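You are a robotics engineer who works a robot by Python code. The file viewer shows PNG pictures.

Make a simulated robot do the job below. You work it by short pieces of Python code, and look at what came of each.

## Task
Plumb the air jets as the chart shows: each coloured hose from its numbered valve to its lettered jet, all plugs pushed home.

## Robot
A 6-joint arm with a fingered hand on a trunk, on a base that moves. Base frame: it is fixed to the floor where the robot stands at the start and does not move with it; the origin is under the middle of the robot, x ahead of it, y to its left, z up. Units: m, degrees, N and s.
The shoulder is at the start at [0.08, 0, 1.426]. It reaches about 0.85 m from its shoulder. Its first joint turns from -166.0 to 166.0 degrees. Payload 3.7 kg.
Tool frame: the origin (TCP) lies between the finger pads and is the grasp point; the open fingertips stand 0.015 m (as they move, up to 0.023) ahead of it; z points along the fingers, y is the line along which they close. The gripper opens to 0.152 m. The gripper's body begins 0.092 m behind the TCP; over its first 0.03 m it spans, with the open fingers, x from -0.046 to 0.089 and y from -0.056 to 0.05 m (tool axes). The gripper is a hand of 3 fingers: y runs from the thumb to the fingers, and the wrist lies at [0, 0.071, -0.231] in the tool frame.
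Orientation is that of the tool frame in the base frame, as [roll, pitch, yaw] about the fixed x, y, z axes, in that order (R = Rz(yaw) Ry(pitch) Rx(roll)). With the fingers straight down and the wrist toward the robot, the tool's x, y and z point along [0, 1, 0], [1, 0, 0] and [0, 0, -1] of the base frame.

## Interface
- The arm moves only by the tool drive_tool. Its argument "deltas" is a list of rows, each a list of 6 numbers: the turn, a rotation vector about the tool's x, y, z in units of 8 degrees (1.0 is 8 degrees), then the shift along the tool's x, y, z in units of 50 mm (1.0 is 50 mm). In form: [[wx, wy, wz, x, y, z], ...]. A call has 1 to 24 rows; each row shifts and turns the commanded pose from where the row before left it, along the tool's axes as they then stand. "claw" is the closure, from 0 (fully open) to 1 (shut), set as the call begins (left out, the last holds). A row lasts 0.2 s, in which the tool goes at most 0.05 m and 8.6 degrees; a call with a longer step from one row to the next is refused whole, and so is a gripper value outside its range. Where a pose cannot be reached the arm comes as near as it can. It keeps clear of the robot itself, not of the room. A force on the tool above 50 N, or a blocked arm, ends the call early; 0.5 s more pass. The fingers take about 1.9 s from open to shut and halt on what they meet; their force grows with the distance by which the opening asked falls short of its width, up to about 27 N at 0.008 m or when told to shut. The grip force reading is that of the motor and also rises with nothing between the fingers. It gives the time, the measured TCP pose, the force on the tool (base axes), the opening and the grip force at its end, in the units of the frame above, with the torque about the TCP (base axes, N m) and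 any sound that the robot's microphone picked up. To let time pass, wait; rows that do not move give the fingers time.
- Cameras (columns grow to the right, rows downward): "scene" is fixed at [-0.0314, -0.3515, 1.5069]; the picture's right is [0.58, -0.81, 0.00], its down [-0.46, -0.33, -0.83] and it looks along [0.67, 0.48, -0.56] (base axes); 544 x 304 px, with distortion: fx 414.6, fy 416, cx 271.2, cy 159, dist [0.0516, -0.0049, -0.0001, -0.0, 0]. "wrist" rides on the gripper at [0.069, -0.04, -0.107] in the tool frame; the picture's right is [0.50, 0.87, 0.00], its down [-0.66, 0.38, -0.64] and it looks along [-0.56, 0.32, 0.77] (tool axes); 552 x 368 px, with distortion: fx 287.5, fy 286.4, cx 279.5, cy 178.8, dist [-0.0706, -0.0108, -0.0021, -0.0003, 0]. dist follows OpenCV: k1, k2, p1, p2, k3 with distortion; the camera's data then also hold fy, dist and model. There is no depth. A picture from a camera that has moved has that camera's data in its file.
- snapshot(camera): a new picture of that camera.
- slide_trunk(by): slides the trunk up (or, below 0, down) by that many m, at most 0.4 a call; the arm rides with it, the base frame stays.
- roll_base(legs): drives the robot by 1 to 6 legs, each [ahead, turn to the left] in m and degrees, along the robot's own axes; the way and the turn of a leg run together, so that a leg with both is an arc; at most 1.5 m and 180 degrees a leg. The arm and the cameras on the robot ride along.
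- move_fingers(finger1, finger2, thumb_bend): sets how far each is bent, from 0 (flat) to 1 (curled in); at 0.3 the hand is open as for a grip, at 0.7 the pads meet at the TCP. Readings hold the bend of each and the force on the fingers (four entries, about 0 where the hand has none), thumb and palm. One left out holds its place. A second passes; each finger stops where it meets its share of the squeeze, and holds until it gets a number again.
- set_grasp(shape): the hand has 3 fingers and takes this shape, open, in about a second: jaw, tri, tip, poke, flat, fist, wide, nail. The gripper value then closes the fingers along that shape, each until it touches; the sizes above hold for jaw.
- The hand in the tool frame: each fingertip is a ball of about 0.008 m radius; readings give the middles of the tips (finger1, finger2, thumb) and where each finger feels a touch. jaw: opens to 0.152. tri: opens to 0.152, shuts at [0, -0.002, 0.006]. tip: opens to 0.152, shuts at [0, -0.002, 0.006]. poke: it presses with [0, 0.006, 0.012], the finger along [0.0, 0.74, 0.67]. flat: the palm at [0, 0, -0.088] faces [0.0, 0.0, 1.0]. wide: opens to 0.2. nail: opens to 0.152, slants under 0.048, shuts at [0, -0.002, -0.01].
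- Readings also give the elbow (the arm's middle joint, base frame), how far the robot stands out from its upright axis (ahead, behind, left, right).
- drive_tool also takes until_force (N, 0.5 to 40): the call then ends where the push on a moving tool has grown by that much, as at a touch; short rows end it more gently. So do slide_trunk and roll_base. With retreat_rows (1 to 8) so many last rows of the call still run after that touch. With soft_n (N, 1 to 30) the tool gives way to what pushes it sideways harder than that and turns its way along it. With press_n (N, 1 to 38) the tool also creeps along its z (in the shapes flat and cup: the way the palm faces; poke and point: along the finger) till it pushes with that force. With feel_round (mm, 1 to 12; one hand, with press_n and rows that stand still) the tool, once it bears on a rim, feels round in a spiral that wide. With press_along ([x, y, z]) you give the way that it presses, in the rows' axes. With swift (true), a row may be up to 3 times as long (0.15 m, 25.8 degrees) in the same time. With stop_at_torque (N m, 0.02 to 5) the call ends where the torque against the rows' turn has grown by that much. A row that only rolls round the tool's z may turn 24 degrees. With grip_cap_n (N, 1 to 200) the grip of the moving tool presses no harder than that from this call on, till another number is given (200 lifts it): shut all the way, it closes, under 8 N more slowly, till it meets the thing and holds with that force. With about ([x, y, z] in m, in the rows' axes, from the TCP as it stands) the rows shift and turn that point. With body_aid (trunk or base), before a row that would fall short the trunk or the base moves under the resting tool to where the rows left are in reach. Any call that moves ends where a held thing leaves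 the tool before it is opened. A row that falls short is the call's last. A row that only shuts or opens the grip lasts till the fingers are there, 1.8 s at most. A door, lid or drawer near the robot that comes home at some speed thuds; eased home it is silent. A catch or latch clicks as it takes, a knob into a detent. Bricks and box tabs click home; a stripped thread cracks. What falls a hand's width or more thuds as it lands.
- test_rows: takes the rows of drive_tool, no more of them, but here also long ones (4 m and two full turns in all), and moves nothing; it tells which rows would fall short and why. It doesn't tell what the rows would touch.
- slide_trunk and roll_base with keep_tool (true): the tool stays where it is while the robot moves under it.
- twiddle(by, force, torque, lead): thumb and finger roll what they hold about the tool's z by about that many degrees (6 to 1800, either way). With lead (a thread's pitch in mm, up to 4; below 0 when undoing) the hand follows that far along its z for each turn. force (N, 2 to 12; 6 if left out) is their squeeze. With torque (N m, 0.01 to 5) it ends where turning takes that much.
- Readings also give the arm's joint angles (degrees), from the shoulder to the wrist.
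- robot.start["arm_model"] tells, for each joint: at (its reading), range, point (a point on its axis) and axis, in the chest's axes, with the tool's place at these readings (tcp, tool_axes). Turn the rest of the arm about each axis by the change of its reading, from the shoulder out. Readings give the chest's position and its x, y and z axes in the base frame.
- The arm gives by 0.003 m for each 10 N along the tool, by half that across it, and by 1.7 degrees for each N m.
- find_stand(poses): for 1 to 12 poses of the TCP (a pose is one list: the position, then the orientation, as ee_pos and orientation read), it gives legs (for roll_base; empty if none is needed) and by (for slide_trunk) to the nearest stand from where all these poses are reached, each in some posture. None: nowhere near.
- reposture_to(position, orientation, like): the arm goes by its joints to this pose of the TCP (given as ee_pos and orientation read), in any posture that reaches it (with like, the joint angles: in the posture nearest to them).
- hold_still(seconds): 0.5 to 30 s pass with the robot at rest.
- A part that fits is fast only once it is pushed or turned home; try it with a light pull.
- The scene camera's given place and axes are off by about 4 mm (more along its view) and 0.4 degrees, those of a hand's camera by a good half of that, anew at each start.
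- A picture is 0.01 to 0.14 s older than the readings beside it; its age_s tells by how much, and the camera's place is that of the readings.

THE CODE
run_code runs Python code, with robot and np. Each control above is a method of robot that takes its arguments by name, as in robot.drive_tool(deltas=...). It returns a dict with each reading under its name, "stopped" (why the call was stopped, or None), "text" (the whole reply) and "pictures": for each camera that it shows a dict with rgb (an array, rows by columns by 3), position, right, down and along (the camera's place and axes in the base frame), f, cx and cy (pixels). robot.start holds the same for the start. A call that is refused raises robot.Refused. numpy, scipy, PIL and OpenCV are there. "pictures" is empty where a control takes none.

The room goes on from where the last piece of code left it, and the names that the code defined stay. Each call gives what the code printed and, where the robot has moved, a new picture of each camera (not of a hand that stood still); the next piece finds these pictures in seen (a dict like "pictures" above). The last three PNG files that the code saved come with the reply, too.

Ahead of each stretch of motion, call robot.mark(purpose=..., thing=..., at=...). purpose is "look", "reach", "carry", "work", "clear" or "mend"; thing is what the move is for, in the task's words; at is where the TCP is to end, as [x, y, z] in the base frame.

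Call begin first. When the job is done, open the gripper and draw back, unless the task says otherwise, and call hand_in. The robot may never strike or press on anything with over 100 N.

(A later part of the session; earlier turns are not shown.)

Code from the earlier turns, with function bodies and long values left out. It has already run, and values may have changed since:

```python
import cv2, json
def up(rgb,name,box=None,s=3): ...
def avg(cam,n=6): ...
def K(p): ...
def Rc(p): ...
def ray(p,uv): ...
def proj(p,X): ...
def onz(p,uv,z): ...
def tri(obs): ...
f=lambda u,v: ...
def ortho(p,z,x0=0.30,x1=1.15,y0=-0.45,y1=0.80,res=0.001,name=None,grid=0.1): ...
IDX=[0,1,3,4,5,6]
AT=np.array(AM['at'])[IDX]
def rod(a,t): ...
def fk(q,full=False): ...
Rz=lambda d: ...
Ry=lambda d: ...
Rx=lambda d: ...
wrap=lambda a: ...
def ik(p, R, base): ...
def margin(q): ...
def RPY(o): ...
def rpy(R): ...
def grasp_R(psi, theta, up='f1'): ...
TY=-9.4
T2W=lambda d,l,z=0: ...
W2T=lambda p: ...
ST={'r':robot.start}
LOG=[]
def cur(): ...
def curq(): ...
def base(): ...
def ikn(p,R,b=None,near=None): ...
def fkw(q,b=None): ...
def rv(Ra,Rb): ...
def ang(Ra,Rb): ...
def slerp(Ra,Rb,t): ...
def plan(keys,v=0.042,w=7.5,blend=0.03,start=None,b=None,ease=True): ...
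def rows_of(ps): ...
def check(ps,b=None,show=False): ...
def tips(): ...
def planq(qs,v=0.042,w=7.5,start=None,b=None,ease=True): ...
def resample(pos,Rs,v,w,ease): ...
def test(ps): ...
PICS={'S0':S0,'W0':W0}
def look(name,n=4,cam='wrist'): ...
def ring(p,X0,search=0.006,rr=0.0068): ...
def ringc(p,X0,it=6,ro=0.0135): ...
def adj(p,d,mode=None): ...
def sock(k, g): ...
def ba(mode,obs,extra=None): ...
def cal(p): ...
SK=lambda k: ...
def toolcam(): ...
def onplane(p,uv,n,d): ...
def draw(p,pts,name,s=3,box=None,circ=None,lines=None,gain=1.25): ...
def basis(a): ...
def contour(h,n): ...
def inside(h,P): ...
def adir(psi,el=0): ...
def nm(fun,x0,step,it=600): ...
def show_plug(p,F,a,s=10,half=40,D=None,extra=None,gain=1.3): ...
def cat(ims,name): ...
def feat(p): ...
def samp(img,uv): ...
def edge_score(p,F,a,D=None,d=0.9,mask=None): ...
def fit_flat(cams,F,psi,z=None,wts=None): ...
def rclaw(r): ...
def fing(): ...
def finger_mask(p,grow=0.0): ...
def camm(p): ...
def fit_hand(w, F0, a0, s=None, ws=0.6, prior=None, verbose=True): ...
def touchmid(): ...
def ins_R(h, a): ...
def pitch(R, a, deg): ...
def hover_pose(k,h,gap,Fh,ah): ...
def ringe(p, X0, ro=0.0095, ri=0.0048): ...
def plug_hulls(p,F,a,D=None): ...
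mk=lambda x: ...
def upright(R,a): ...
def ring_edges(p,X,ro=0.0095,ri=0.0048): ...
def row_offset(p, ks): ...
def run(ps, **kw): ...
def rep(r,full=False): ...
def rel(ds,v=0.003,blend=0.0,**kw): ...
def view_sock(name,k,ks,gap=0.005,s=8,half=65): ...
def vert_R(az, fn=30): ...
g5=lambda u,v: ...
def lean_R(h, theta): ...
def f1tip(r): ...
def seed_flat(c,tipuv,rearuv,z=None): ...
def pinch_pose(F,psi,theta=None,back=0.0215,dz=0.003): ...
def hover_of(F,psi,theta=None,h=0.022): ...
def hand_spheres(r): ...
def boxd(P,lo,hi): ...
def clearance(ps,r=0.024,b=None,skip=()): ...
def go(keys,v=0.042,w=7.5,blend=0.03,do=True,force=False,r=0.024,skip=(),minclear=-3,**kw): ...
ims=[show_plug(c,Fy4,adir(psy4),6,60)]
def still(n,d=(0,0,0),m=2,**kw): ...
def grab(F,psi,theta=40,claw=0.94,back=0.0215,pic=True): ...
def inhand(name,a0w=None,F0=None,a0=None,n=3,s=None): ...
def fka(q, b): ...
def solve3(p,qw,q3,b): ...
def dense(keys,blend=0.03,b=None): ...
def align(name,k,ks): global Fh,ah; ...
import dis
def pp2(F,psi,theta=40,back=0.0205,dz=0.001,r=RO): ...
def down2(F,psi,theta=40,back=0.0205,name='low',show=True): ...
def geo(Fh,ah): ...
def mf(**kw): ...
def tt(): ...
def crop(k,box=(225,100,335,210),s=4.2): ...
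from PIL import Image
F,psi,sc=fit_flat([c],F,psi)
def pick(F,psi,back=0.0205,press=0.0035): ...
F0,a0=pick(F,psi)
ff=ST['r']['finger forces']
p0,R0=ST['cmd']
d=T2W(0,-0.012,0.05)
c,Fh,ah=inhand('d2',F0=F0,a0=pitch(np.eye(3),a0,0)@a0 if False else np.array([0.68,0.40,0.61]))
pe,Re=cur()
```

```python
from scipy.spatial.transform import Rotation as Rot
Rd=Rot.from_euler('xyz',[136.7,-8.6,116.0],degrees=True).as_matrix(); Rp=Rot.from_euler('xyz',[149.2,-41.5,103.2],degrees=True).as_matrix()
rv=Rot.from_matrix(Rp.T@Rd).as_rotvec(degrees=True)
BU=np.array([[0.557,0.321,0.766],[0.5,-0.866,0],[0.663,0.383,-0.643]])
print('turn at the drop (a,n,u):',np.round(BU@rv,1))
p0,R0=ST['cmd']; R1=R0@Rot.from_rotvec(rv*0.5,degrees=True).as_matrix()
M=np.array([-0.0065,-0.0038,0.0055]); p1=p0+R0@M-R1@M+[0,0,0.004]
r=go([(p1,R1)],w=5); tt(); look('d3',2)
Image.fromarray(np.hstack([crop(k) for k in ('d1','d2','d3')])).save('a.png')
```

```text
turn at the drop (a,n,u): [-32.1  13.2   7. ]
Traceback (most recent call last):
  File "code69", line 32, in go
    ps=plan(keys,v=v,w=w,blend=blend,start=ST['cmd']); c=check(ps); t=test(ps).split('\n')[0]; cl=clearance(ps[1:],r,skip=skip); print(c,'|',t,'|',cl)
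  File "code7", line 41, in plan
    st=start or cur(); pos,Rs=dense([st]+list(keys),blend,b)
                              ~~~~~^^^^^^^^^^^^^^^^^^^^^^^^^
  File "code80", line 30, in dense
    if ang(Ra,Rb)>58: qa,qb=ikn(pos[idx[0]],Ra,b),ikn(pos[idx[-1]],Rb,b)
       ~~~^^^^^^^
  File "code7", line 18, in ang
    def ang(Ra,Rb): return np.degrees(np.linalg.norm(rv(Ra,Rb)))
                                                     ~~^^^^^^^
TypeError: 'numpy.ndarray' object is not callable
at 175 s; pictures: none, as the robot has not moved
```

```python
import types,builtins
def gl(co):
    out=set(i.argval for i in dis.get_instructions(co) if i.opname=='LOAD_GLOBAL')
    for k in co.co_consts:
        if hasattr(k,'co_code'): out|=gl(k)
    return out
used={}
for n_,f_ in list(globals().items()):
    if isinstance(f_,types.FunctionType) and f_.__code__.co_filename.startswith('code'):
        for g_ in gl(f_.__code__): used.setdefault(g_,[]).append(n_)
print({k:(type(globals().get(k)).__name__,v[:3]) for k,v in used.items() if not hasattr(builtins,k) and not isinstance(globals().get(k),(types.FunctionType,types.ModuleType))})
for f_ in (rows_of,slerp): print([ (i.opname,i.argrepr) for i in dis.get_instructions(f_) if i.opname not in('RESUME','PUSH_NULL')])
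```

```text
{'robot': ('Robot', ['avg', 'rep', 'run']), 'R0': ('ndarray', ['fk']), 'AT': ('ndarray', ['fk']), 'AX': ('ndarray', ['fk']), 'P0': ('ndarray', ['fk']), 'PT': ('ndarray', ['fk']), 'aF': ('float64', ['ik']), 'LF': ('float64', ['ik']), 'aU': ('float64', ['ik']), 'RZ0': ('ndarray', ['ik', 'fka']), 'WT': ('ndarray', ['ik', 'hand_spheres', 'fka']), 'LU': ('float64', ['ik']), 'RNG': ('ndarray', ['margin']), 'Rot': ('type', ['RPY', 'rpy', 'slerp']), 'AZ': ('dict', ['grasp_R', 'finger_mask']), 'TY': ('float', ['T2W', 'W2T', 'hover_pose']), 'ST': ('dict', ['cur', 'curq', 'base']), 'IDX': ('list', ['curq']), 'rv': ('ndarray', ['ang', 'slerp', 'rows_of']), 'LOG': ('list', ['rep']), 'PICS': ('dict', ['look', 'ba', 'crop']), 'CIRC': ('ndarray', ['ring', 'draw', 'plug_hulls']), 'CAMR': ('ndarray', ['adj']), 'CAMT': ('ndarray', ['adj']), 'G0': ('ndarray', ['ba']), 'XC': ('ndarray', ['cal', 'SK']), 'W2': ('dict', ['toolcam']), 'ConvexHull': ('type', ['plug_hulls']), 'DIM': ('dict', ['plug_hulls', 'hover_pose', 'align']), 'KEYS': ('list', ['mk']), 'poses': ('list', ['fun']), 'views': ('list', ['fun']), 'ZP': ('float', ['fun', 'fit_flat', 'seed_flat']), 'THP': ('int', ['pinch_pose']), 'SEATED': ('dict', ['clearance']), 'U': ('ndarray', ['fka']), 'Fv': ('ndarray', ['fka']), 'ah': ('ndarray', ['align']), 'Fh': ('ndarray', ['align'])}
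[('LOAD_GLOBAL', 'zip + NULL'), ('LOAD_FAST', 'ps'), ('LOAD_CONST', 'None'), ('LOAD_CONST', '-1'), ('BINARY_SLICE', ''), ('LOAD_FAST', 'ps'), ('LOAD_CONST', '1'), ('LOAD_CONST', 'None'), ('BINARY_SLICE', ''), ('CALL', ''), ('GET_ITER', ''), ('LOAD_FAST_AND_CLEAR', 'a'), ('LOAD_FAST_AND_CLEAR', 'c'), ('SWAP', ''), ('BUILD_LIST', ''), ('SWAP', ''), ('GET_ITER', ''), ('FOR_ITER', 'to L2'), ('UNPACK_SEQUENCE', ''), ('STORE_FAST_STORE_FAST', 'a, c'), ('LOAD_GLOBAL', 'list + NULL'), ('LOAD_GLOBAL', 'np'), ('LOAD_ATTR', 'degrees + NULL|self'), ('LOAD_GLOBAL', 'rv + NULL'), ('LOAD_FAST', 'a'), ('LOAD_CONST', '1'), ('BINARY_SUBSCR', ''), ('LOAD_FAST', 'c'), ('LOAD_CONST', '1'), ('BINARY_SUBSCR', ''), ('CALL', ''), ('CALL', ''), ('LOAD_CONST', '8'), ('BINARY_OP', '/'), ('CALL', ''), ('LOAD_GLOBAL', 'list + NULL'), ('LOAD_FAST', 'a'), ('LOAD_CONST', '1'), ('BINARY_SUBSCR', ''), ('LOAD_ATTR', 'T'), ('LOAD_FAST', 'c'), ('LOAD_CONST', '0'), ('BINARY_SUBSCR', ''), ('LOAD_FAST', 'a'), ('LOAD_CONST', '0'), ('BINARY_SUBSCR', ''), ('BINARY_OP', '-'), ('BINARY_OP', '@'), ('LOAD_CONST', '0.05'), ('BINARY_OP', '/'), ('CALL', ''), ('BINARY_OP', '+'), ('LIST_APPEND', ''), ('JUMP_BACKWARD', 'to L1'), ('END_FOR', ''), ('POP_TOP', ''), ('SWAP', ''), ('STORE_FAST', 'c'), ('STORE_FAST', 'a'), ('RETURN_VALUE', ''), ('SWAP', ''), ('POP_TOP', ''), ('SWAP', ''), ('STORE_FAST', 'c'), ('STORE_FAST', 'a'), ('RERAISE', '')]
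[('LOAD_FAST', 'Ra'), ('LOAD_GLOBAL', 'Rot'), ('LOAD_ATTR', 'from_rotvec + NULL|self'), ('LOAD_GLOBAL', 'rv + NULL'), ('LOAD_FAST_LOAD_FAST', 'Ra, Rb'), ('CALL', ''), ('LOAD_FAST', 't'), ('BINARY_OP', '*'), ('CALL', ''), ('LOAD_ATTR', 'as_matrix + NULL|self'), ('CALL', ''), ('BINARY_OP', '@'), ('RETURN_VALUE', '')]
at 175 s; pictures: none, as the robot has not moved
```

```python
rvd=rv.copy()
def rv(Ra,Rb): return Rot.from_matrix(Ra.T@Rb).as_rotvec()
print(used.get('fk'), robot.start['arm_model'].keys() if isinstance(robot.start['arm_model'],dict) else type(robot.start['arm_model']))
Rc=R0; am=robot.start['arm_model']; R0=np.array(am['tool_axes']).T
try: print(fk(AT)[1]@np.eye(3)-R0 if True else 0); 
except Exception as e: print('fk',e)
robot.mark(purpose='carry',thing='yellow hose plug to jet E',at=[0.4985,0.0208,0.9166])
r=go([(p1,R1)],w=5); tt(); look('d3',2)
Image.fromarray(np.hstack([crop(k) for k in ('d1','d2','d3')])).save('a.png')
```

```text
['fkw', 'clearance'] dict_keys(['at', 'range', 'point', 'axis', 'slides', 'tcp', 'tool_axes'])
[[0. 0. 0.]
 [0. 0. 0.]
 [0. 0. 0.]]
rows 5 margin 0 maxstep 5 minJ6 108 end [  48.   -4.   95.   20. -108.  -34.] | every row is in reach | {'table': (34, 'th')}
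t 176.7 pos [0.6004, 0.2859, 0.9008] ori [141.3, -26.0, 115.4] F [0.0, 0.4, -0.4] ff [0.1, 2.0, 2.1, 0.0] chz 1.4735 stop  []
tips [[17.3, 9.7, 6.4], [-12.8, 6.7, 6.1], [0.0, -14.1, 4.7]] d2t 24.5 forces [0.1, 2.0, 0.0, 0.0, 2.1, 0.0]
  touch 1 (a,n,u) [  1.6  -6.6 -11.4] rel tip [ 1.9  5.6 -1.5]
  touch 2 (a,n,u) [ -0.2   6.  -10.8] rel tip [ 0.8 -6.2 -2.3]
at 177 s; pictures: scene, wrist, a.png
```

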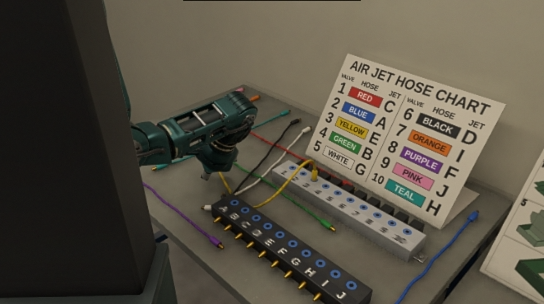

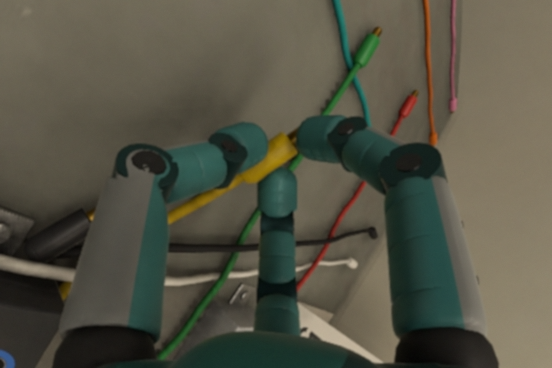

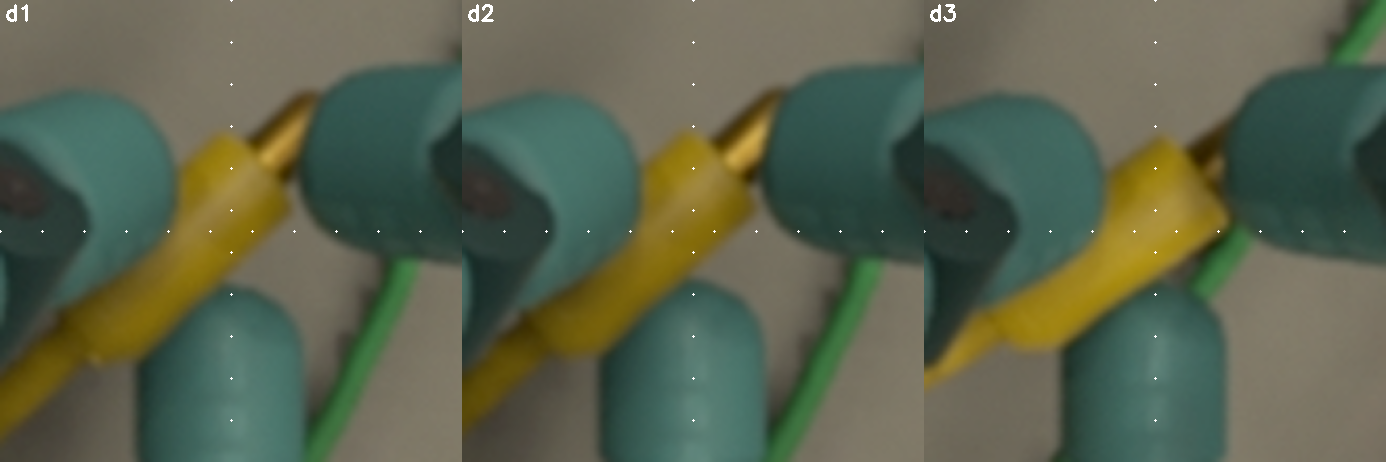

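```python
pe,Re=cur(); q=fk(np.array(ST['r']['joint angles'])[IDX] if len(AT)==6 else np.array(ST['r']['joint angles']))
b=base(); print('fk check',round(ang(Rz(b[2])@q[1],Re),2))
r=still(1,grip_cap_n=200); tt()
r=mf(finger1=0.692,finger2=0.78); tt(); look('d4',2)
Image.fromarray(np.hstack([crop(k) for k in ('d2','d3','d4')])).save('a.png')
```

```text
fk check 0.12
t 177.0 pos [0.6005, 0.2857, 0.9007] ori [141.1, -26.1, 115.5] F [-0.3, 0.0, -0.7] ff [0.0, 1.9, 2.1, 0.1] chz 1.4735 stop  ['mean force: [-0.67, 0.42, -0.16]']
tips [[17.3, 9.7, 6.4], [-12.8, 6.7, 6.1], [0.0, -14.1, 4.7]] d2t 24.5 forces [0.0, 1.9, 0.1, 0.1, 2.1, 0.1]
  touch 1 (a,n,u) [  1.3  -6.8 -11.3] rel tip [ 1.6  5.4 -1.5]
  touch 2 (a,n,u) [  0.6   5.3 -10.1] rel tip [ 1.5 -6.9 -1.6]
t 178.0 pos [0.6004, 0.2856, 0.9008] ori [141.1, -26.1, 115.5] F [0.0, 0.1, 0.5] ff [0.1, 0.0, 0.0, 0.0] chz 1.4735 stop  ['mean force: [-0.1, 0.3, 0.06]']
tips [[7.8, 3.5, 6.1], [-4.6, 3.0, 2.2], [0.1, -10.5, 2.5]] d2t 14.3 touch None [0.1, 0.0, 0.0, 0.0, 0.0, 0.0]
tips [[7.8, 3.5, 6.1], [-4.6, 3.0, 2.2], [0.1, -10.5, 2.5]] d2t 14.3 forces [0.1, 0.0, 0.0, 0.0, 0.0, 0.0]
at 178 s; pictures: scene, wrist, a.png
```

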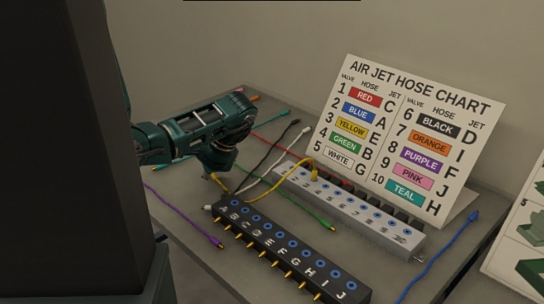

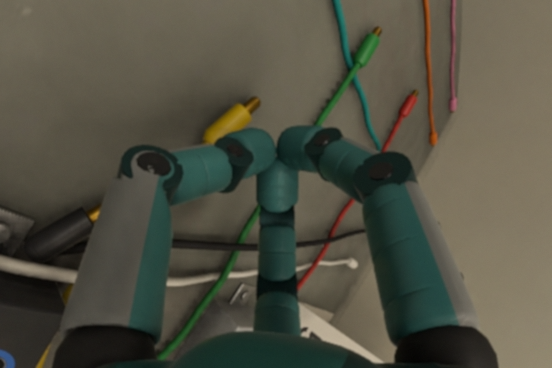

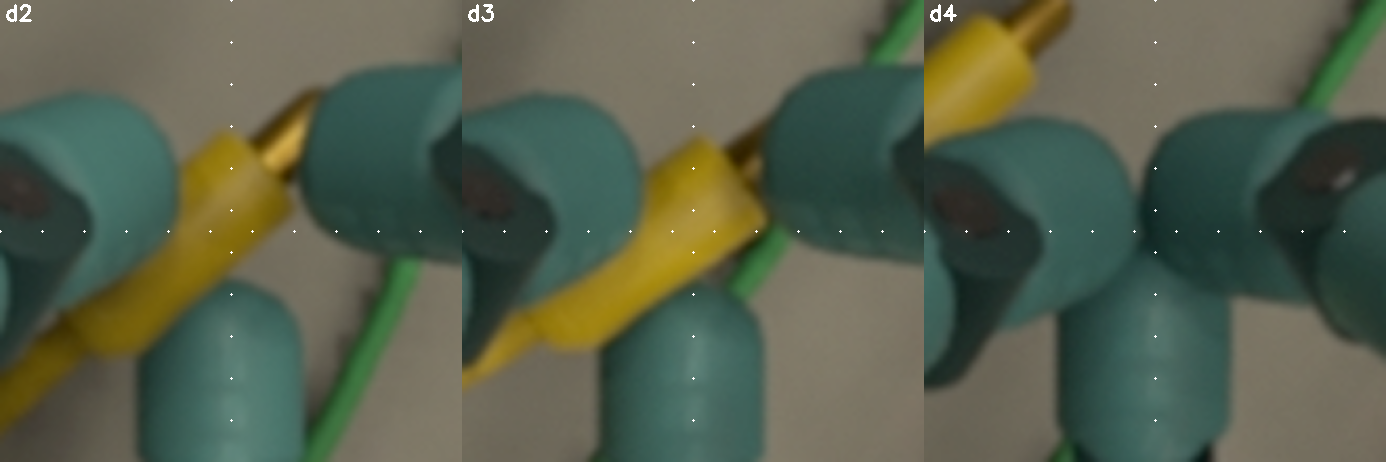

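```python
def to_tool(pic,uv,x0):
    c=camm(pic); pe,Re=pic['ee']; o_=Re.T@(np.array(c['position'])-pe); d_=Re.T@ray(c,uv)
    t=(x0-o_[0])/d_[0]; return np.round((o_+t*d_)*1e3,1)
print(type(ray(camm(PICS['W50']),(200,150))),ray(camm(PICS['W50']),(200,150)))
ims=[]
for k in ('W50','W13','W37','W30'):
    im=PICS[k]['rgb'][90:260,0:300]; im=np.clip(255*(im/255.)**0.7,0,255).astype(np.uint8)
    im=cv2.resize(im,None,fx=3,fy=3,interpolation=cv2.INTER_CUBIC).copy()
    c=camm(PICS[k]); pe,Re=PICS[k]['ee']
    for y in range(-80,1,10):
        for z in range(-50,21,10):
            u_=proj(c,pe+Re@np.array([0.008,y*1e-3,z*1e-3])); u_=np.array(u_).ravel()
            q_=(int((u_[0]+.5)*3),int((u_[1]-90+.5)*3)); cv2.circle(im,q_,3 if (y==0 or z==0) else 1,(255,255,0) if z==0 else (255,255,255),-1)
            if z==20: cv2.putText(im,str(y),q_,0,0.4,(255,0,0),1)
            if y==0: cv2.putText(im,str(z),q_,0,0.4,(0,0,255),1)
    cv2.putText(im,k,(5,20),0,0.7,(255,255,255),2); ims.append(im)
Image.fromarray(np.vstack([np.hstack(ims[:2]),np.hstack(ims[2:])])).save('a.png')
```

```text
Traceback (most recent call last):
  File "code109", line 4, in <module>
    print(type(ray(camm(PICS['W50']),(200,150))),ray(camm(PICS['W50']),(200,150)))
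                   ~~~~^^^^^^^^^^^^^
  File "code24", line 15, in camm
    c=cal(p); c['mask']=finger_mask(c); return c
                        ~~~~~~~~~~~^^^
  File "code24", line 11, in finger_mask
    X=pe+Re@(a+(b-a)*u); d=(X-p['position'])@p['along']; c=proj(p,X)
                                                           ~~~~^^^^^
  File "code2", line 15, in proj
    X=np.array(X,float); c=(X.reshape(-1,3)-p['position'])@Rc(p)
                                                           ~~^^^
TypeError: 'numpy.ndarray' object is not callable
at 178 s; pictures: none, as the robot has not moved
```

```python
def Rc(p): return np.array([p['right'],p['down'],p['along']],float).T
RES=['R0','AT','AX','P0','PT','aF','LF','aU','RZ0','WT','LU','RNG','AZ','TY','IDX','CIRC','CAMR','CAMT','XC','W2','DIM','ZP','THP','U','Fv']
HELP={}
def keep():
    G=globals()
    for k_,v_ in list(G.items()):
        if isinstance(v_,types.FunctionType) and v_.__code__.co_filename.startswith('code') and k_==v_.__name__: HELP[k_]=v_
def guard():
    G=globals()
    for k_,v_ in HELP.items():
        if k_ in RES:
            if G[k_] is not v_: print('restored',k_); G[k_]=v_
        elif not isinstance(G.get(k_),types.FunctionType): print('restored',k_); G[k_]=v_
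for k_ in RES: HELP[k_]=globals()[k_]
keep(); print(sorted(HELP))
ims=[]
for k in ('W50','W13','W37','W30'):
    im=PICS[k]['rgb'][90:260,0:300]; im=np.clip(255*(im/255.)**0.7,0,255).astype(np.uint8)
    im=cv2.resize(im,None,fx=3,fy=3,interpolation=cv2.INTER_CUBIC).copy()
    c=camm(PICS[k]); pe,Re=PICS[k]['ee']
    for y in range(-80,1,10):
        for z in range(-50,21,10):
            u_=proj(c,pe+Re@np.array([0.008,y*1e-3,z*1e-3])); u_=np.array(u_).ravel()
            q_=(int((u_[0]+.5)*3),int((u_[1]-90+.5)*3)); cv2.circle(im,q_,3 if (y==0 or z==0) else 1,(255,255,0) if z==0 else (255,255,255),-1)
            if z==20: cv2.putText(im,str(y),q_,0,0.4,(255,0,0),1)
            if y==0: cv2.putText(im,str(z),q_,0,0.4,(0,0,255),1)
    cv2.putText(im,k,(5,20),0,0.7,(255,255,255),2); ims.append(im)
Image.fromarray(np.vstack([np.hstack(ims[:2]),np.hstack(ims[2:])])).save('a.png')
```

```text
['AT', 'AX', 'AZ', 'CAMR', 'CAMT', 'CIRC', 'DIM', 'Fv', 'IDX', 'K', 'LF', 'LU', 'P0', 'PT', 'R0', 'RNG', 'RPY', 'RZ0', 'Rc', 'THP', 'TY', 'U', 'W2', 'WT', 'XC', 'ZP', 'aF', 'aU', 'adir', 'adj', 'align', 'ang', 'avg', 'ba', 'base', 'basis', 'boxd', 'cal', 'camm', 'cat', 'check', 'clearance', 'contour', 'crop', 'cur', 'curq', 'dense', 'down2', 'draw', 'edge_score', 'f1tip', 'feat', 'fing', 'finger_mask', 'fit_flat', 'fit_hand', 'fk', 'fka', 'fkw', 'fun', 'geo', 'gl', 'go', 'grab', 'grasp_R', 'guard', 'hand_spheres', 'hover_of', 'hover_pose', 'ik', 'ikn', 'inhand', 'ins_R', 'inside', 'keep', 'lean_R', 'look', 'margin', 'mf', 'nm', 'onplane', 'onz', 'ortho', 'pick', 'pinch_pose', 'pitch', 'plan', 'planq', 'plug_hulls', 'pp2', 'proj', 'ray', 'rclaw', 'rel', 'rep', 'resample', 'ring', 'ring_edges', 'ringc', 'ringe', 'rod', 'row_offset', 'rows_of', 'rpy', 'run', 'rv', 'samp', 'seed_flat', 'show_plug',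 'slerp', 'sock', 'solve3', 'still', 'test', 'tips', 'to_tool', 'toolcam', 'touchmid', 'tri', 'tt', 'up', 'upright', 'vert_R', 'view_sock']
at 178 s; pictures: a.png
```

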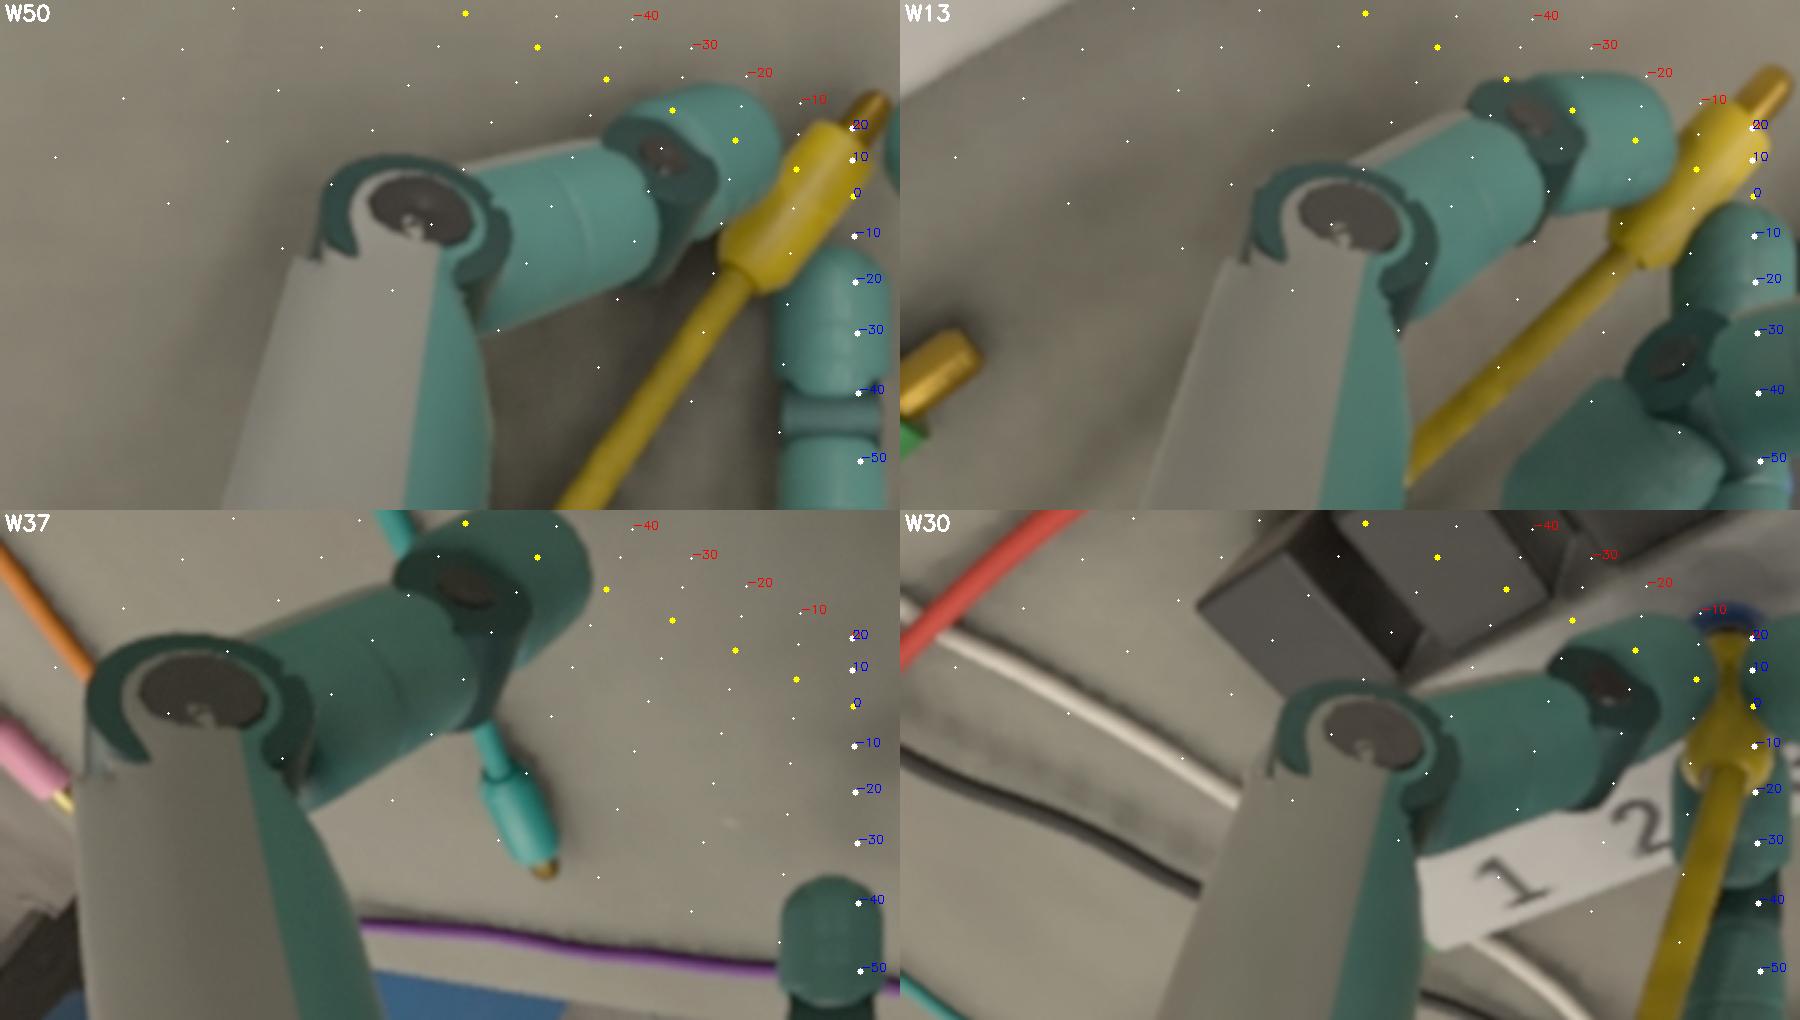

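```python
print(len(LOG),type(LOG[0]))
def Lg(i):
    r=LOG[i]
    if isinstance(r,dict):
        t=r.get('touch'); tl=np.array(r['fingertips'])
        s_=''
        if t is not None:
            for j in range(3):
                if t[j] is not None and np.ndim(t[j]): s_+=' T%d%s'%(j,np.round(BU@(np.array(t[j])-tl[j])*1e3,1).tolist())
        return '%d t%.1f %s z%.3f b%s ff%s%s'%(i,r['time_s'],r['shape'],r['ee_pos'][2],r['bend'],r['finger forces'],s_)
    return str(r)[:200]
for i in range(0,min(45,len(LOG))): print(Lg(i))
```

```text
113 <class 'dict'>
0 t2.7 jaw z0.979 b[0.57, 0.57, 0.57] ff[0.0, 0.0, 0.0, 0.1, 0.0, 0.0]
1 t5.6 jaw z0.939 b[0.57, 0.57, 0.57] ff[0.1, 0.0, 0.0, 0.0, 0.0, 0.0]
2 t6.5 jaw z0.878 b[0.64, 0.64, 0.61] ff[0.0, 0.0, 0.0, 0.0, 0.1, 0.0]
3 t7.0 jaw z0.878 b[0.62, 0.62, 0.62] ff[0.0, 0.1, 0.1, 0.0, 0.0, 0.0]
4 t8.7 jaw z0.863 b[0.62, 0.62, 0.62] ff[0.0, 0.0, 0.1, 0.0, 1.0, 0.0] T2[4.0, -0.5, -11.0]
5 t10.1 jaw z0.861 b[0.7, 0.66, 0.66] ff[1.6, 0.9, 0.0, 0.1, 0.9, 0.0] T0[5.1, -0.2, -8.4] T1[-0.0, 7.2, -2.8] T2[0.9, -8.5, -3.0]
6 t11.6 jaw z0.861 b[0.72, 0.69, 0.67] ff[20.8, 22.2, 0.0, 0.0, 24.7, 0.0] T0[3.2, -0.5, -7.1] T1[2.0, 4.2, -5.0] T2[2.7, -3.5, -5.7]
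7 t12.9 jaw z0.885 b[0.72, 0.69, 0.67] ff[15.7, 14.4, 0.0, 0.1, 15.8, 0.0] T0[1.0, -0.3, -5.8] T1[2.1, 4.9, -4.5] T2[2.7, -3.5, -3.7]
8 t13.9 jaw z0.865 b[0.72, 0.69, 0.67] ff[0.0, 15.7, 0.0, 0.0, 18.7, 0.0] T1[4.2, 4.7, -3.4] T2[2.8, -2.9, -3.4]
9 t15.0 jaw z0.864 b[0.61, 0.61, 0.61] ff[0.1, 0.0, 0.1, 0.1, 1.7, 0.1] T2[4.5, -1.7, -11.3]
10 t15.8 jaw z0.885 b[0.61, 0.61, 0.61] ff[0.1, 0.0, 0.0, 0.0, 0.0, 0.1]
11 t17.1 fingers z0.885 b[0.9, 0.61, 0.62] ff[0.0, 0.1, 0.0, 0.1, 0.0, 0.0]
12 t18.4 fingers z0.885 b[1.0, 0.63, 0.64] ff[0.0, 0.0, 0.1, 0.1, 0.0, 0.0]
13 t20.3 fingers z0.862 b[1.0, 0.63, 0.64] ff[0.0, 1.2, 0.0, 0.0, 0.1, 0.0] T1[1.9, 1.0, -9.1]
14 t21.6 fingers z0.861 b[0.91, 0.63, 0.64] ff[0.0, 2.3, 0.0, 0.0, 0.0, 0.0] T1[4.0, 2.6, -8.9]
15 t22.9 fingers z0.887 b[0.9, 0.63, 0.64] ff[0.1, 0.1, 0.0, 0.0, 0.1, 0.0]
16 t26.4 jaw z0.886 b[0.67, 0.67, 0.67] ff[0.0, 0.1, 0.0, 0.0, 0.0, 0.0]
17 t27.7 fingers z0.886 b[0.83, 0.6, 0.67] ff[0.0, 0.1, 0.0, 0.1, 0.0, 0.0]
18 t28.8 fingers z0.869 b[0.91, 0.6, 0.68] ff[0.0, 0.0, 0.0, 0.0, 0.0, 0.0]
19 t30.2 fingers z0.862 b[0.99, 0.6, 0.68] ff[0.1, 2.4, 0.0, 0.0, 0.0, 0.0] T1[3.8, 2.5, -8.8]
20 t31.1 fingers z0.860 b[1.0, 0.63, 0.68] ff[0.0, 0.1, 0.0, 0.0, 0.0, 0.0]
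21 t32.1 fingers z0.860 b[1.0, 0.63, 0.68] ff[0.1, 0.2, 0.1, 0.0, 0.0, 0.0]
22 t33.1 fingers z0.860 b[1.0, 0.63, 0.68] ff[0.1, 0.1, 0.1, 0.0, 0.0, 0.0]
23 t34.2 fingers z0.862 b[1.0, 0.68, 0.35] ff[0.0, 3.8, 0.1, 0.1, 5.7, 0.0] T1[-0.1, 6.1, -2.3] T2[0.3, -4.0, -3.0]
24 t34.8 fingers z0.862 b[1.0, 0.68, 0.35] ff[0.0, 3.5, 0.0, 0.0, 5.5, 0.0] T1[0.3, 6.9, -0.8] T2[-0.3, -3.3, -3.8]
25 t36.3 fingers z0.905 b[1.0, 0.68, 0.35] ff[0.0, 3.1, 0.1, 0.1, 3.2, 0.0] T1[1.2, 6.3, -2.4] T2[1.2, -6.0, -0.9]
26 t37.2 fingers z0.905 b[1.0, 0.71, 0.34] ff[0.0, 6.7, 0.1, 0.1, 7.0, 0.0] T1[1.1, 4.8, -4.1] T2[0.2, -5.2, -1.7]
27 t39.1 fingers z0.929 b[1.0, 0.71, 0.34] ff[0.0, 6.7, 0.1, 0.1, 6.5, 0.0] T1[2.0, 4.6, -4.3] T2[0.1, -4.7, -1.5]
28 t43.3 fingers z0.929 b[1.0, 0.71, 0.34] ff[0.0, 6.4, 0.0, 0.1, 6.4, 0.0] T1[1.3, 4.8, -3.9] T2[0.1, -5.5, -0.9]
29 t46.7 fingers z0.920 b[1.0, 0.71, 0.34] ff[0.1, 6.7, 0.0, 0.0, 6.1, 0.0] T1[0.4, 5.9, -5.0] T2[1.2, -5.0, -1.6]
30 t47.4 fingers z0.910 b[1.0, 0.71, 0.34] ff[0.0, 6.8, 0.0, 0.0, 6.0, 0.0] T1[1.4, 5.4, -5.1] T2[1.0, -4.7, -1.9]
31 t49.1 fingers z0.900 b[1.0, 0.71, 0.34] ff[0.0, 7.3, 0.0, 0.1, 6.7, 0.0] T1[2.9, 4.5, -5.7] T2[0.9, -6.1, -2.2]
32 t50.6 fingers z0.895 b[1.0, 0.7, 0.34] ff[0.1, 6.9, 0.1, 0.1, 5.7, 0.0] T1[2.5, 4.4, -7.3] T2[2.1, -6.2, -3.1]
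33 t51.7 fingers z0.890 b[1.0, 0.7, 0.35] ff[0.0, 7.1, 0.0, 0.0, 6.5, 0.0] T1[3.4, 5.2, -7.3] T2[0.9, -5.5, -1.9]
34 t52.6 fingers z0.885 b[1.0, 0.63, 0.34] ff[0.1, 0.0, 0.1, 0.0, 2.6, 0.1] T2[-1.0, -5.8, -1.0]
35 t54.0 fingers z0.921 b[1.0, 0.63, 0.34] ff[0.1, 0.1, 0.0, 0.0, 0.1, 0.1]
36 t54.9 fingers z0.921 b[1.0, 0.73, 0.34] ff[0.0, 0.1, 0.1, 0.0, 0.0, 0.1]
37 t57.0 fingers z0.913 b[1.0, 0.75, 0.34] ff[0.1, 13.4, 0.0, 0.1, 1.8, 0.1] T1[5.2, 4.4, -6.7] T2[4.0, -3.9, 4.6]
38 t57.9 fingers z0.916 b[1.0, 0.75, 0.34] ff[0.0, 4.0, 0.1, 0.0, 0.7, 0.1] T1[5.0, 5.7, -6.5] T2[5.7, -3.6, 2.9]
39 t59.2 fingers z0.916 b[1.0, 0.72, 0.34] ff[0.0, 0.3, 0.0, 0.0, 0.0, 0.0]
40 t60.1 fingers z0.920 b[1.0, 0.71, 0.34] ff[0.0, 0.0, 0.0, 0.0, 0.0, 0.0]
41 t62.4 fingers z0.904 b[1.0, 0.71, 0.33] ff[0.0, 4.1, 0.0, 0.0, 2.8, 0.1] T1[1.4, 5.2, -3.9] T2[0.2, -6.2, -0.4]
42 t63.7 fingers z0.902 b[1.0, 0.71, 0.34] ff[0.0, 3.5, 0.0, 0.1, 0.1, 0.1] T1[0.7, 5.7, -3.5]
43 t64.4 fingers z0.901 b[1.0, 0.71, 0.34] ff[0.0, 0.5, 0.0, 0.0, 0.1, 0.0] T1[0.5, 8.0, -5.1]
44 t65.8 fingers z0.905 b[1.0, 0.64, 0.7] ff[0.1, 9.4, 0.1, 0.1, 17.3, 0.0] T1[1.7, 6.3, -0.8] T2[0.2, -5.0, -0.7]
at 178 s; pictures: none, as the robot has not moved
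```

```python
guard()
pe,Re=cur(); Rn=lean_R(250,35)
print(np.round(Re@[0,0,1],2))
Rn=slerp(Re,Rot.from_rotvec(np.cross(Re[:,2],[0,0,-1])/np.linalg.norm(np.cross(Re[:,2],[0,0,-1]))*np.arccos(-Re[2,2])).as_matrix()@Re,0.25)
pn=pe+[0,0.012,0.045]
for az_ in (30,150,-90):
    t_=pn+Rn@np.array([0.0845*np.cos(np.radians(az_)),0.0845*np.sin(np.radians(az_)),0.006]); print(np.round(W2T(t_),3))
robot.mark(purpose='mend',thing='yellow hose plug',at=list(map(float,pn)))
r=go([(pn,Rn)],claw=0.75)
r=robot.set_grasp(shape='nail'); ST['r']=r; rep(r); tt()
r=still(6,claw=0.8); tt(); print(r['grip_width'],r['bend'])
look('N1',3)
```

```text
[ 0.42  0.58 -0.7 ]
[0.546 0.467 0.985]
[0.616 0.349 0.934]
[0.474 0.369 0.903]
rows 2 margin -9 maxstep 8 minJ6 108 end [  39.   -0.  106.   16. -124.  -19.] | would fall short: row 2 (row 2: joint 5 at its end (1 is at the shoulder); short by 0.024 m and 6.0 degrees; no clear posture reaches the last pose from here; it does with the base -0.2 m ahead and 0.0 to the left; it does with the tool turned by [13.0, -8.0, 1.0] degrees about the base axes; with body_aid the robot looks for a place from which the rows are in reach) | {}
Traceback (most recent call last):
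  File "code112", line 9, in <module>
    r=go([(pn,Rn)],claw=0.75)
  File "code69", line 34, in go
    if not force and (not t.startswith('every') or any(x[0]<minclear for x in cl.values())): raise RuntimeError('path not safe')
                                                                                             ^^^^^^^^^^^^^^^^^^^^^^^^^^^^^^^^^^^
RuntimeError: path not safe
at 178 s; pictures: scene, wrist
```

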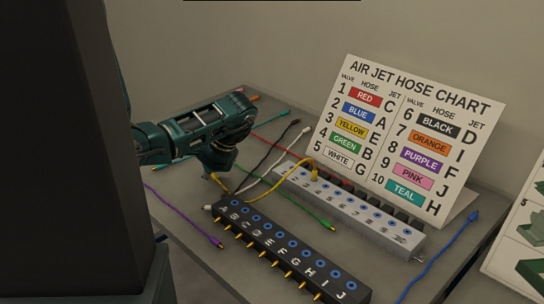

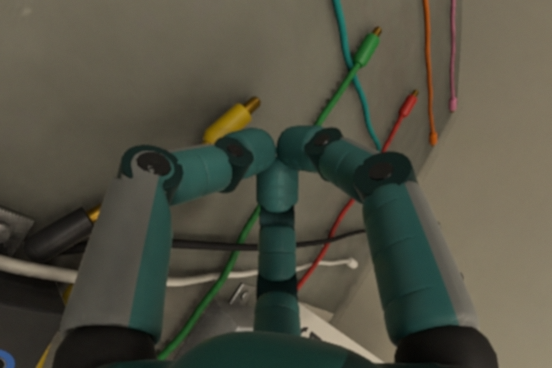

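```python
Rn=Rot.from_euler('xyz',[138,-14,116.0],degrees=True).as_matrix(); pn=np.array([0.602,0.29,0.94])
for az_ in (30,150,-90):
    t_=pn+Rn@np.array([0.0845*np.cos(np.radians(az_)),0.0845*np.sin(np.radians(az_)),0.006]); print(np.round(W2T(t_),3))
ps=go([(pn,Rn)],do=False)
```

```text
[0.538 0.458 0.981]
[0.62  0.342 0.945]
[0.49  0.362 0.881]
rows 2 margin 7 maxstep 9 minJ6 107 end [  41.   -9.  112.   14. -107.  -26.] | every row is in reach | {}
at 178 s; pictures: scene, wrist
```

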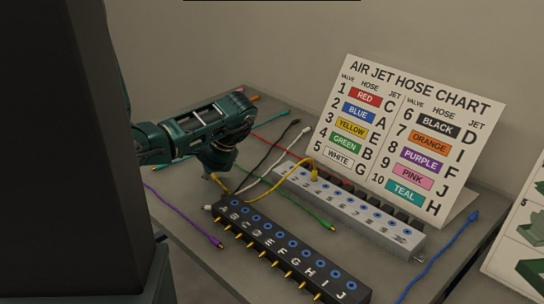

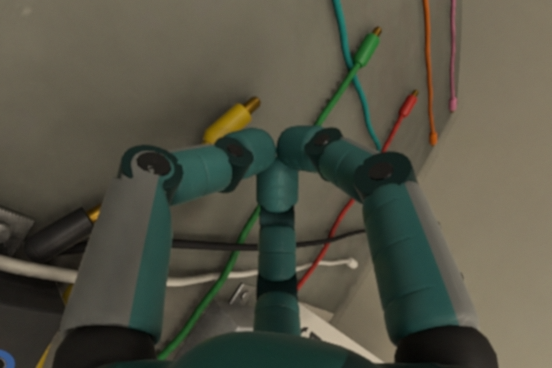

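```python
robot.mark(purpose='mend',thing='yellow hose plug',at=list(map(float,pn)))
r=run(ps)
r=robot.set_grasp(shape='nail'); ST['r']=r; rep(r); tt()
r=still(8,claw=0.8); tt(); print(r['grip_width'],r['bend'])
look('N1',3)
def gridpic(k,s=5):
    im=PICS[k]['rgb'][90:260,60:420]; im=np.clip(255*(im/255.)**0.7,0,255).astype(np.uint8)
    im=cv2.resize(im,None,fx=s,fy=s,interpolation=cv2.INTER_CUBIC).copy()
    c=cal(PICS[k]); pe,Re=PICS[k]['ee']
    for y in range(-80,1,10):
        for z in range(-50,21,10):
            u_=np.array(proj(c,pe+Re@np.array([0.008,y*1e-3,z*1e-3]))).ravel()
            q_=(int((u_[0]-60+.5)*s),int((u_[1]-90+.5)*s)); cv2.circle(im,q_,3 if (y==0 or z==0) else 2,(255,255,0) if z==0 else (255,255,255),-1)
            if z==20: cv2.putText(im,str(y),q_,0,0.5,(255,0,0),1)
            if y==0: cv2.putText(im,str(z),q_,0,0.5,(0,0,255),1)
    return im
Image.fromarray(gridpic('N1')).save('a.png')
```

```text
t 178.9 pos [0.6017, 0.2909, 0.9408] ori [138.4, -13.7, 116.0] F [-0.6, -0.7, -0.3] ff [0.1, 0.1, 0.0, 0.0] chz 1.4739 stop  []
t 179.8 pos [0.6022, 0.2906, 0.9403] ori [138.3, -14.0, 116.1] F [0.2, 0.1, -1.2] ff [0.1, 0.0, 0.0, 0.1] chz 1.4749 stop  []
tips [[68.8, 39.9, 7.7], [-69.8, 41.1, 6.9], [0.4, -82.0, 7.3]] d2t 141.7 forces [0.1, 0.0, 0.0, 0.0, 0.0, 0.1]
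t 183.7 pos [0.6021, 0.2907, 0.9403] ori [138.2, -14.0, 116.1] F [0.6, 1.3, 0.0] ff [0.0, 0.1, 0.0, 0.1] chz 1.4749 stop  ['mean force: [-0.08, 0.02, 0.04]']
tips [[20.8, 11.5, -10.1], [-21.0, 11.7, -10.0], [0.5, -24.6, -9.3]] d2t 42.2 forces [0.0, 0.1, 0.1, 0.1, 0.0, 0.1]
0.0301 [0.68, 0.68, 0.54]
at 184 s; pictures: scene, wrist, a.png
```

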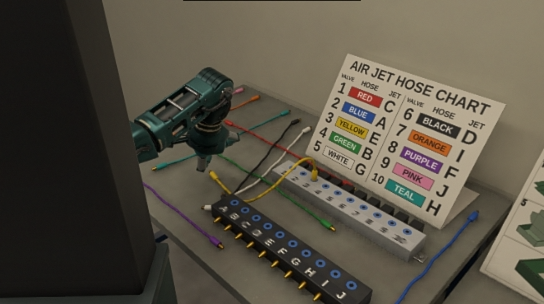

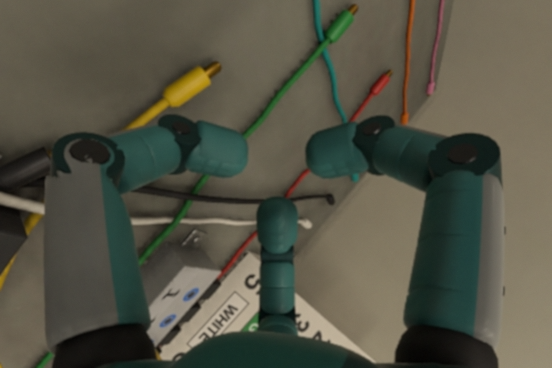

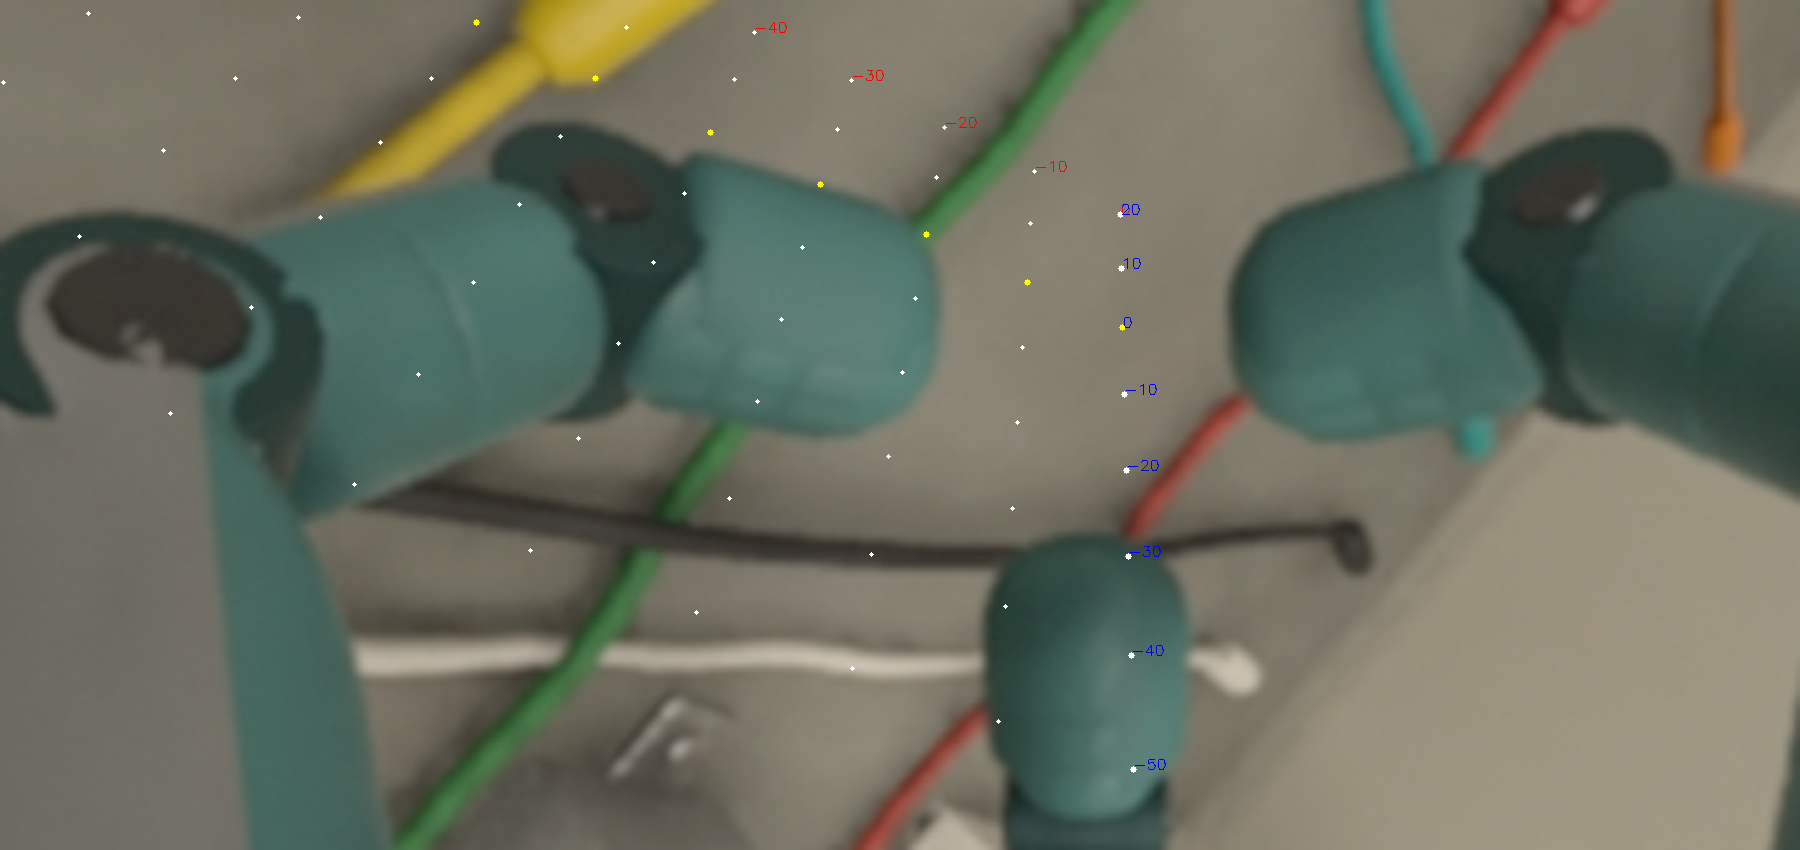

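```python
c=camm(PICS['N1'])
F,psi,sc=seed_flat(c,np.array([220,66]),np.array([167,99])); print(W2T(F),psi-TY,sc)
p,R=pp2(F,psi); print('pick',np.round(ikn(p,R)))
Ml=np.array([-0.0065,-0.0038,0.0055])
def plugR(psi_t,pit,roll=0,theta=40):
    # hand frame for a plug with tip azimuth psi_t (table), pitched down by pit, rolled about its axis
    Rg=grasp_R(psi_t+TY,theta); a_=adir(psi_t+TY); n_=np.cross([0,0,1],a_)
    Rp_=Rot.from_rotvec(n_*np.radians(pit)).as_matrix()
    return Rot.from_rotvec(Rp_@a_*np.radians(roll)).as_matrix()@Rp_@Rg
keep()
for z in (0.88,0.91,0.94):
  for pit in (0,30,60,90):
    s_=''
    for ps_ in (76,100,130):
      for roll in (0,-20):
        R_=plugR(ps_,pit,roll); q=ikn(T2W(0.54,0.37,z)-R_@Ml,R_)
        s_+='%14s'%(('%.0f/%.0f'%(q[4],margin(q))) if q is not None else '-')
    print(z,pit,s_)
```

```text
[0.5542 0.4047 0.8465] 76.33835745428873 2.513761268729188
pick [  53.    8.   66.   28. -106.  -39.]
0.88 0         -115/0        -99/16       -117/-2        -106/9        -109/6        -106/9
0.88 30        -124/-9        -113/2      -125/-10        -112/3       -120/-5        -106/9
0.88 60       -130/-15      -127/-12      -129/-14       -121/-6       -122/-7        -107/8
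0.88 90              -             -             -       -123/-8       -123/-8        -114/1
0.91 0        -121/-6       -105/10      -125/-10        -113/2       -120/-5        -114/1
0.91 30       -130/-15       -119/-4      -132/-17       -118/-3      -126/-11        -113/2
0.91 60       -137/-22      -133/-18      -136/-21      -127/-12      -127/-12        -112/3
0.91 90              -       -124/-9      -128/-13      -131/-16      -128/-13       -118/-3
0.94 0       -126/-11        -111/4      -131/-16       -119/-4      -128/-13       -121/-6
0.94 30       -137/-22      -126/-11      -138/-23      -125/-10      -132/-17       -119/-4
0.94 60       -144/-29      -140/-25      -142/-27      -133/-18      -132/-17       -117/-2
0.94 90              -      -139/-24      -139/-24      -137/-22      -133/-18       -122/-7
at 184 s; pictures: none, as the robot has not moved
```

```python
r=robot.set_grasp(shape='jaw'); ST['r']=r
p,R=pp2(F,psi)
robot.mark(purpose='mend',thing='yellow hose plug',at=list(map(float,p)))
r=still(5,claw=rclaw(0.0205),grip_cap_n=9); tt()
r=go([(p+[0,0,0.036],R),(p+[0,0,0.014],R)])
c=camm(look('W57',3)); F,psi,sc=fit_flat([c],F,psi); print(W2T(F),psi-TY,sc)
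def pick(F,psi,back=0.0205,press=0.0035,f1=0.635):
    c,F2,psi2=down2(F,psi,back=back)
    still(7,(0,0,-press),claw=0.93); tt()
    c=camm(look('shut',2)); F3,psi3,sc=fit_flat([c],F2,psi2)
    r=mf(finger1=f1); tt()
    pe,Re=cur(); return Re.T@(F3-pe),Re.T@adir(psi3)
keep()
F0,a0=pick(F,psi); look('e0',2); look('se0',3,'scene')
Image.fromarray(np.hstack([crop(k) for k in ('W57','shut','e0')])).save('a.png')
```

```text
t 187.8 pos [0.6021, 0.2907, 0.9403] ori [138.2, -14.0, 116.1] F [0.3, 1.1, -0.1] ff [0.0, 0.0, 0.0, 0.1] chz 1.4749 stop  ['mean force: [-0.15, -0.06, 0.06]']
tips [[17.9, 10.2, 6.4], [-17.3, 10.3, 6.0], [0.2, -20.2, 5.8]] d2t 35.2 forces [0.0, 0.0, 0.1, 0.0, 0.0, 0.1]
rows 6 margin 1 maxstep 10 minJ6 107 end [  53.    7.   70.   28. -109.  -37.] | every row is in reach | {'table': (10, 'f2'), 'jets': (36, 'palm')}
t 189.5 pos [0.6047, 0.2907, 0.8718] ori [148.9, -41.8, 109.0] F [-0.2, 0.1, -0.1] ff [0.0, 0.0, 0.0, 0.0] chz 1.4749 stop  []
[0.5543 0.405  0.8465] 75.32127831629992 2.33599190103857
rows 6 margin 6 maxstep 1 minJ6 104 end [  53.    8.   64.   28. -104.  -38.] | every row is in reach | {'table': (-10, 'f2'), 'jets': (17, 'palm')}
t 190.9 pos [0.6047, 0.2914, 0.8619] ori [149.5, -41.7, 107.5] F [0.7, 0.2, 0.9] ff [0.1, 0.1, 1.4, 0.0] chz 1.4749 stop stopped in row 5: the force on the tool changed by as much a []
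tips z [27.1  3.5  3.8] mid along/lat -21.3 1.7 dpsi 2.0 sc 2.32
t 192.8 pos [0.6055, 0.2916, 0.8585] ori [149.3, -41.5, 107.5] F [-0.1, 0.0, 1.1] ff [0.0, 6.9, 7.8, 0.0] chz 1.4749 stop  ['mean force: [-0.34, 0.43, 2.17]']
tips [[4.2, 3.1, 1.2], [-12.7, 6.8, 4.9], [-0.2, -14.4, 4.3]] d2t 24.6 forces [0.0, 6.9, 0.0, 0.1, 7.8, 0.0]
  touch 1 (a,n,u) [-0.1 -7.  -9.9] rel tip [ 1.1  5.2 -0.9]
  touch 2 (a,n,u) [ -0.9   8.1 -11.4] rel tip [ 0.5 -4.2 -3. ]
t 193.8 pos [0.6055, 0.2917, 0.8585] ori [149.3, -41.5, 107.5] F [0.3, 0.4, 2.1] ff [0.0, 7.2, 7.7, 0.1] chz 1.4749 stop  ['mean force: [0.19, 0.25, 2.0]']
tips [[17.5, 9.6, 5.6], [-12.7, 6.8, 4.9], [-0.2, -14.4, 4.3]] d2t 24.6 touch [None, [-10.3, 2.7, 6.1], [-4.3, -9.8, 7.1]] [0.0, 7.2, 0.1, 0.1, 7.7, 0.1]
tips [[17.5, 9.6, 5.6], [-12.7, 6.8, 4.9], [-0.2, -14.4, 4.3]] d2t 24.6 forces [0.0, 7.2, 0.1, 0.1, 7.7, 0.1]
  touch 1 (a,n,u) [-0.2 -7.5 -9.7] rel tip [ 0.9  4.8 -0.8]
  touch 2 (a,n,u) [ -0.1   6.3 -11.2] rel tip [ 1.3 -6.  -2.8]
at 194 s; pictures: scene, wrist, a.png
```

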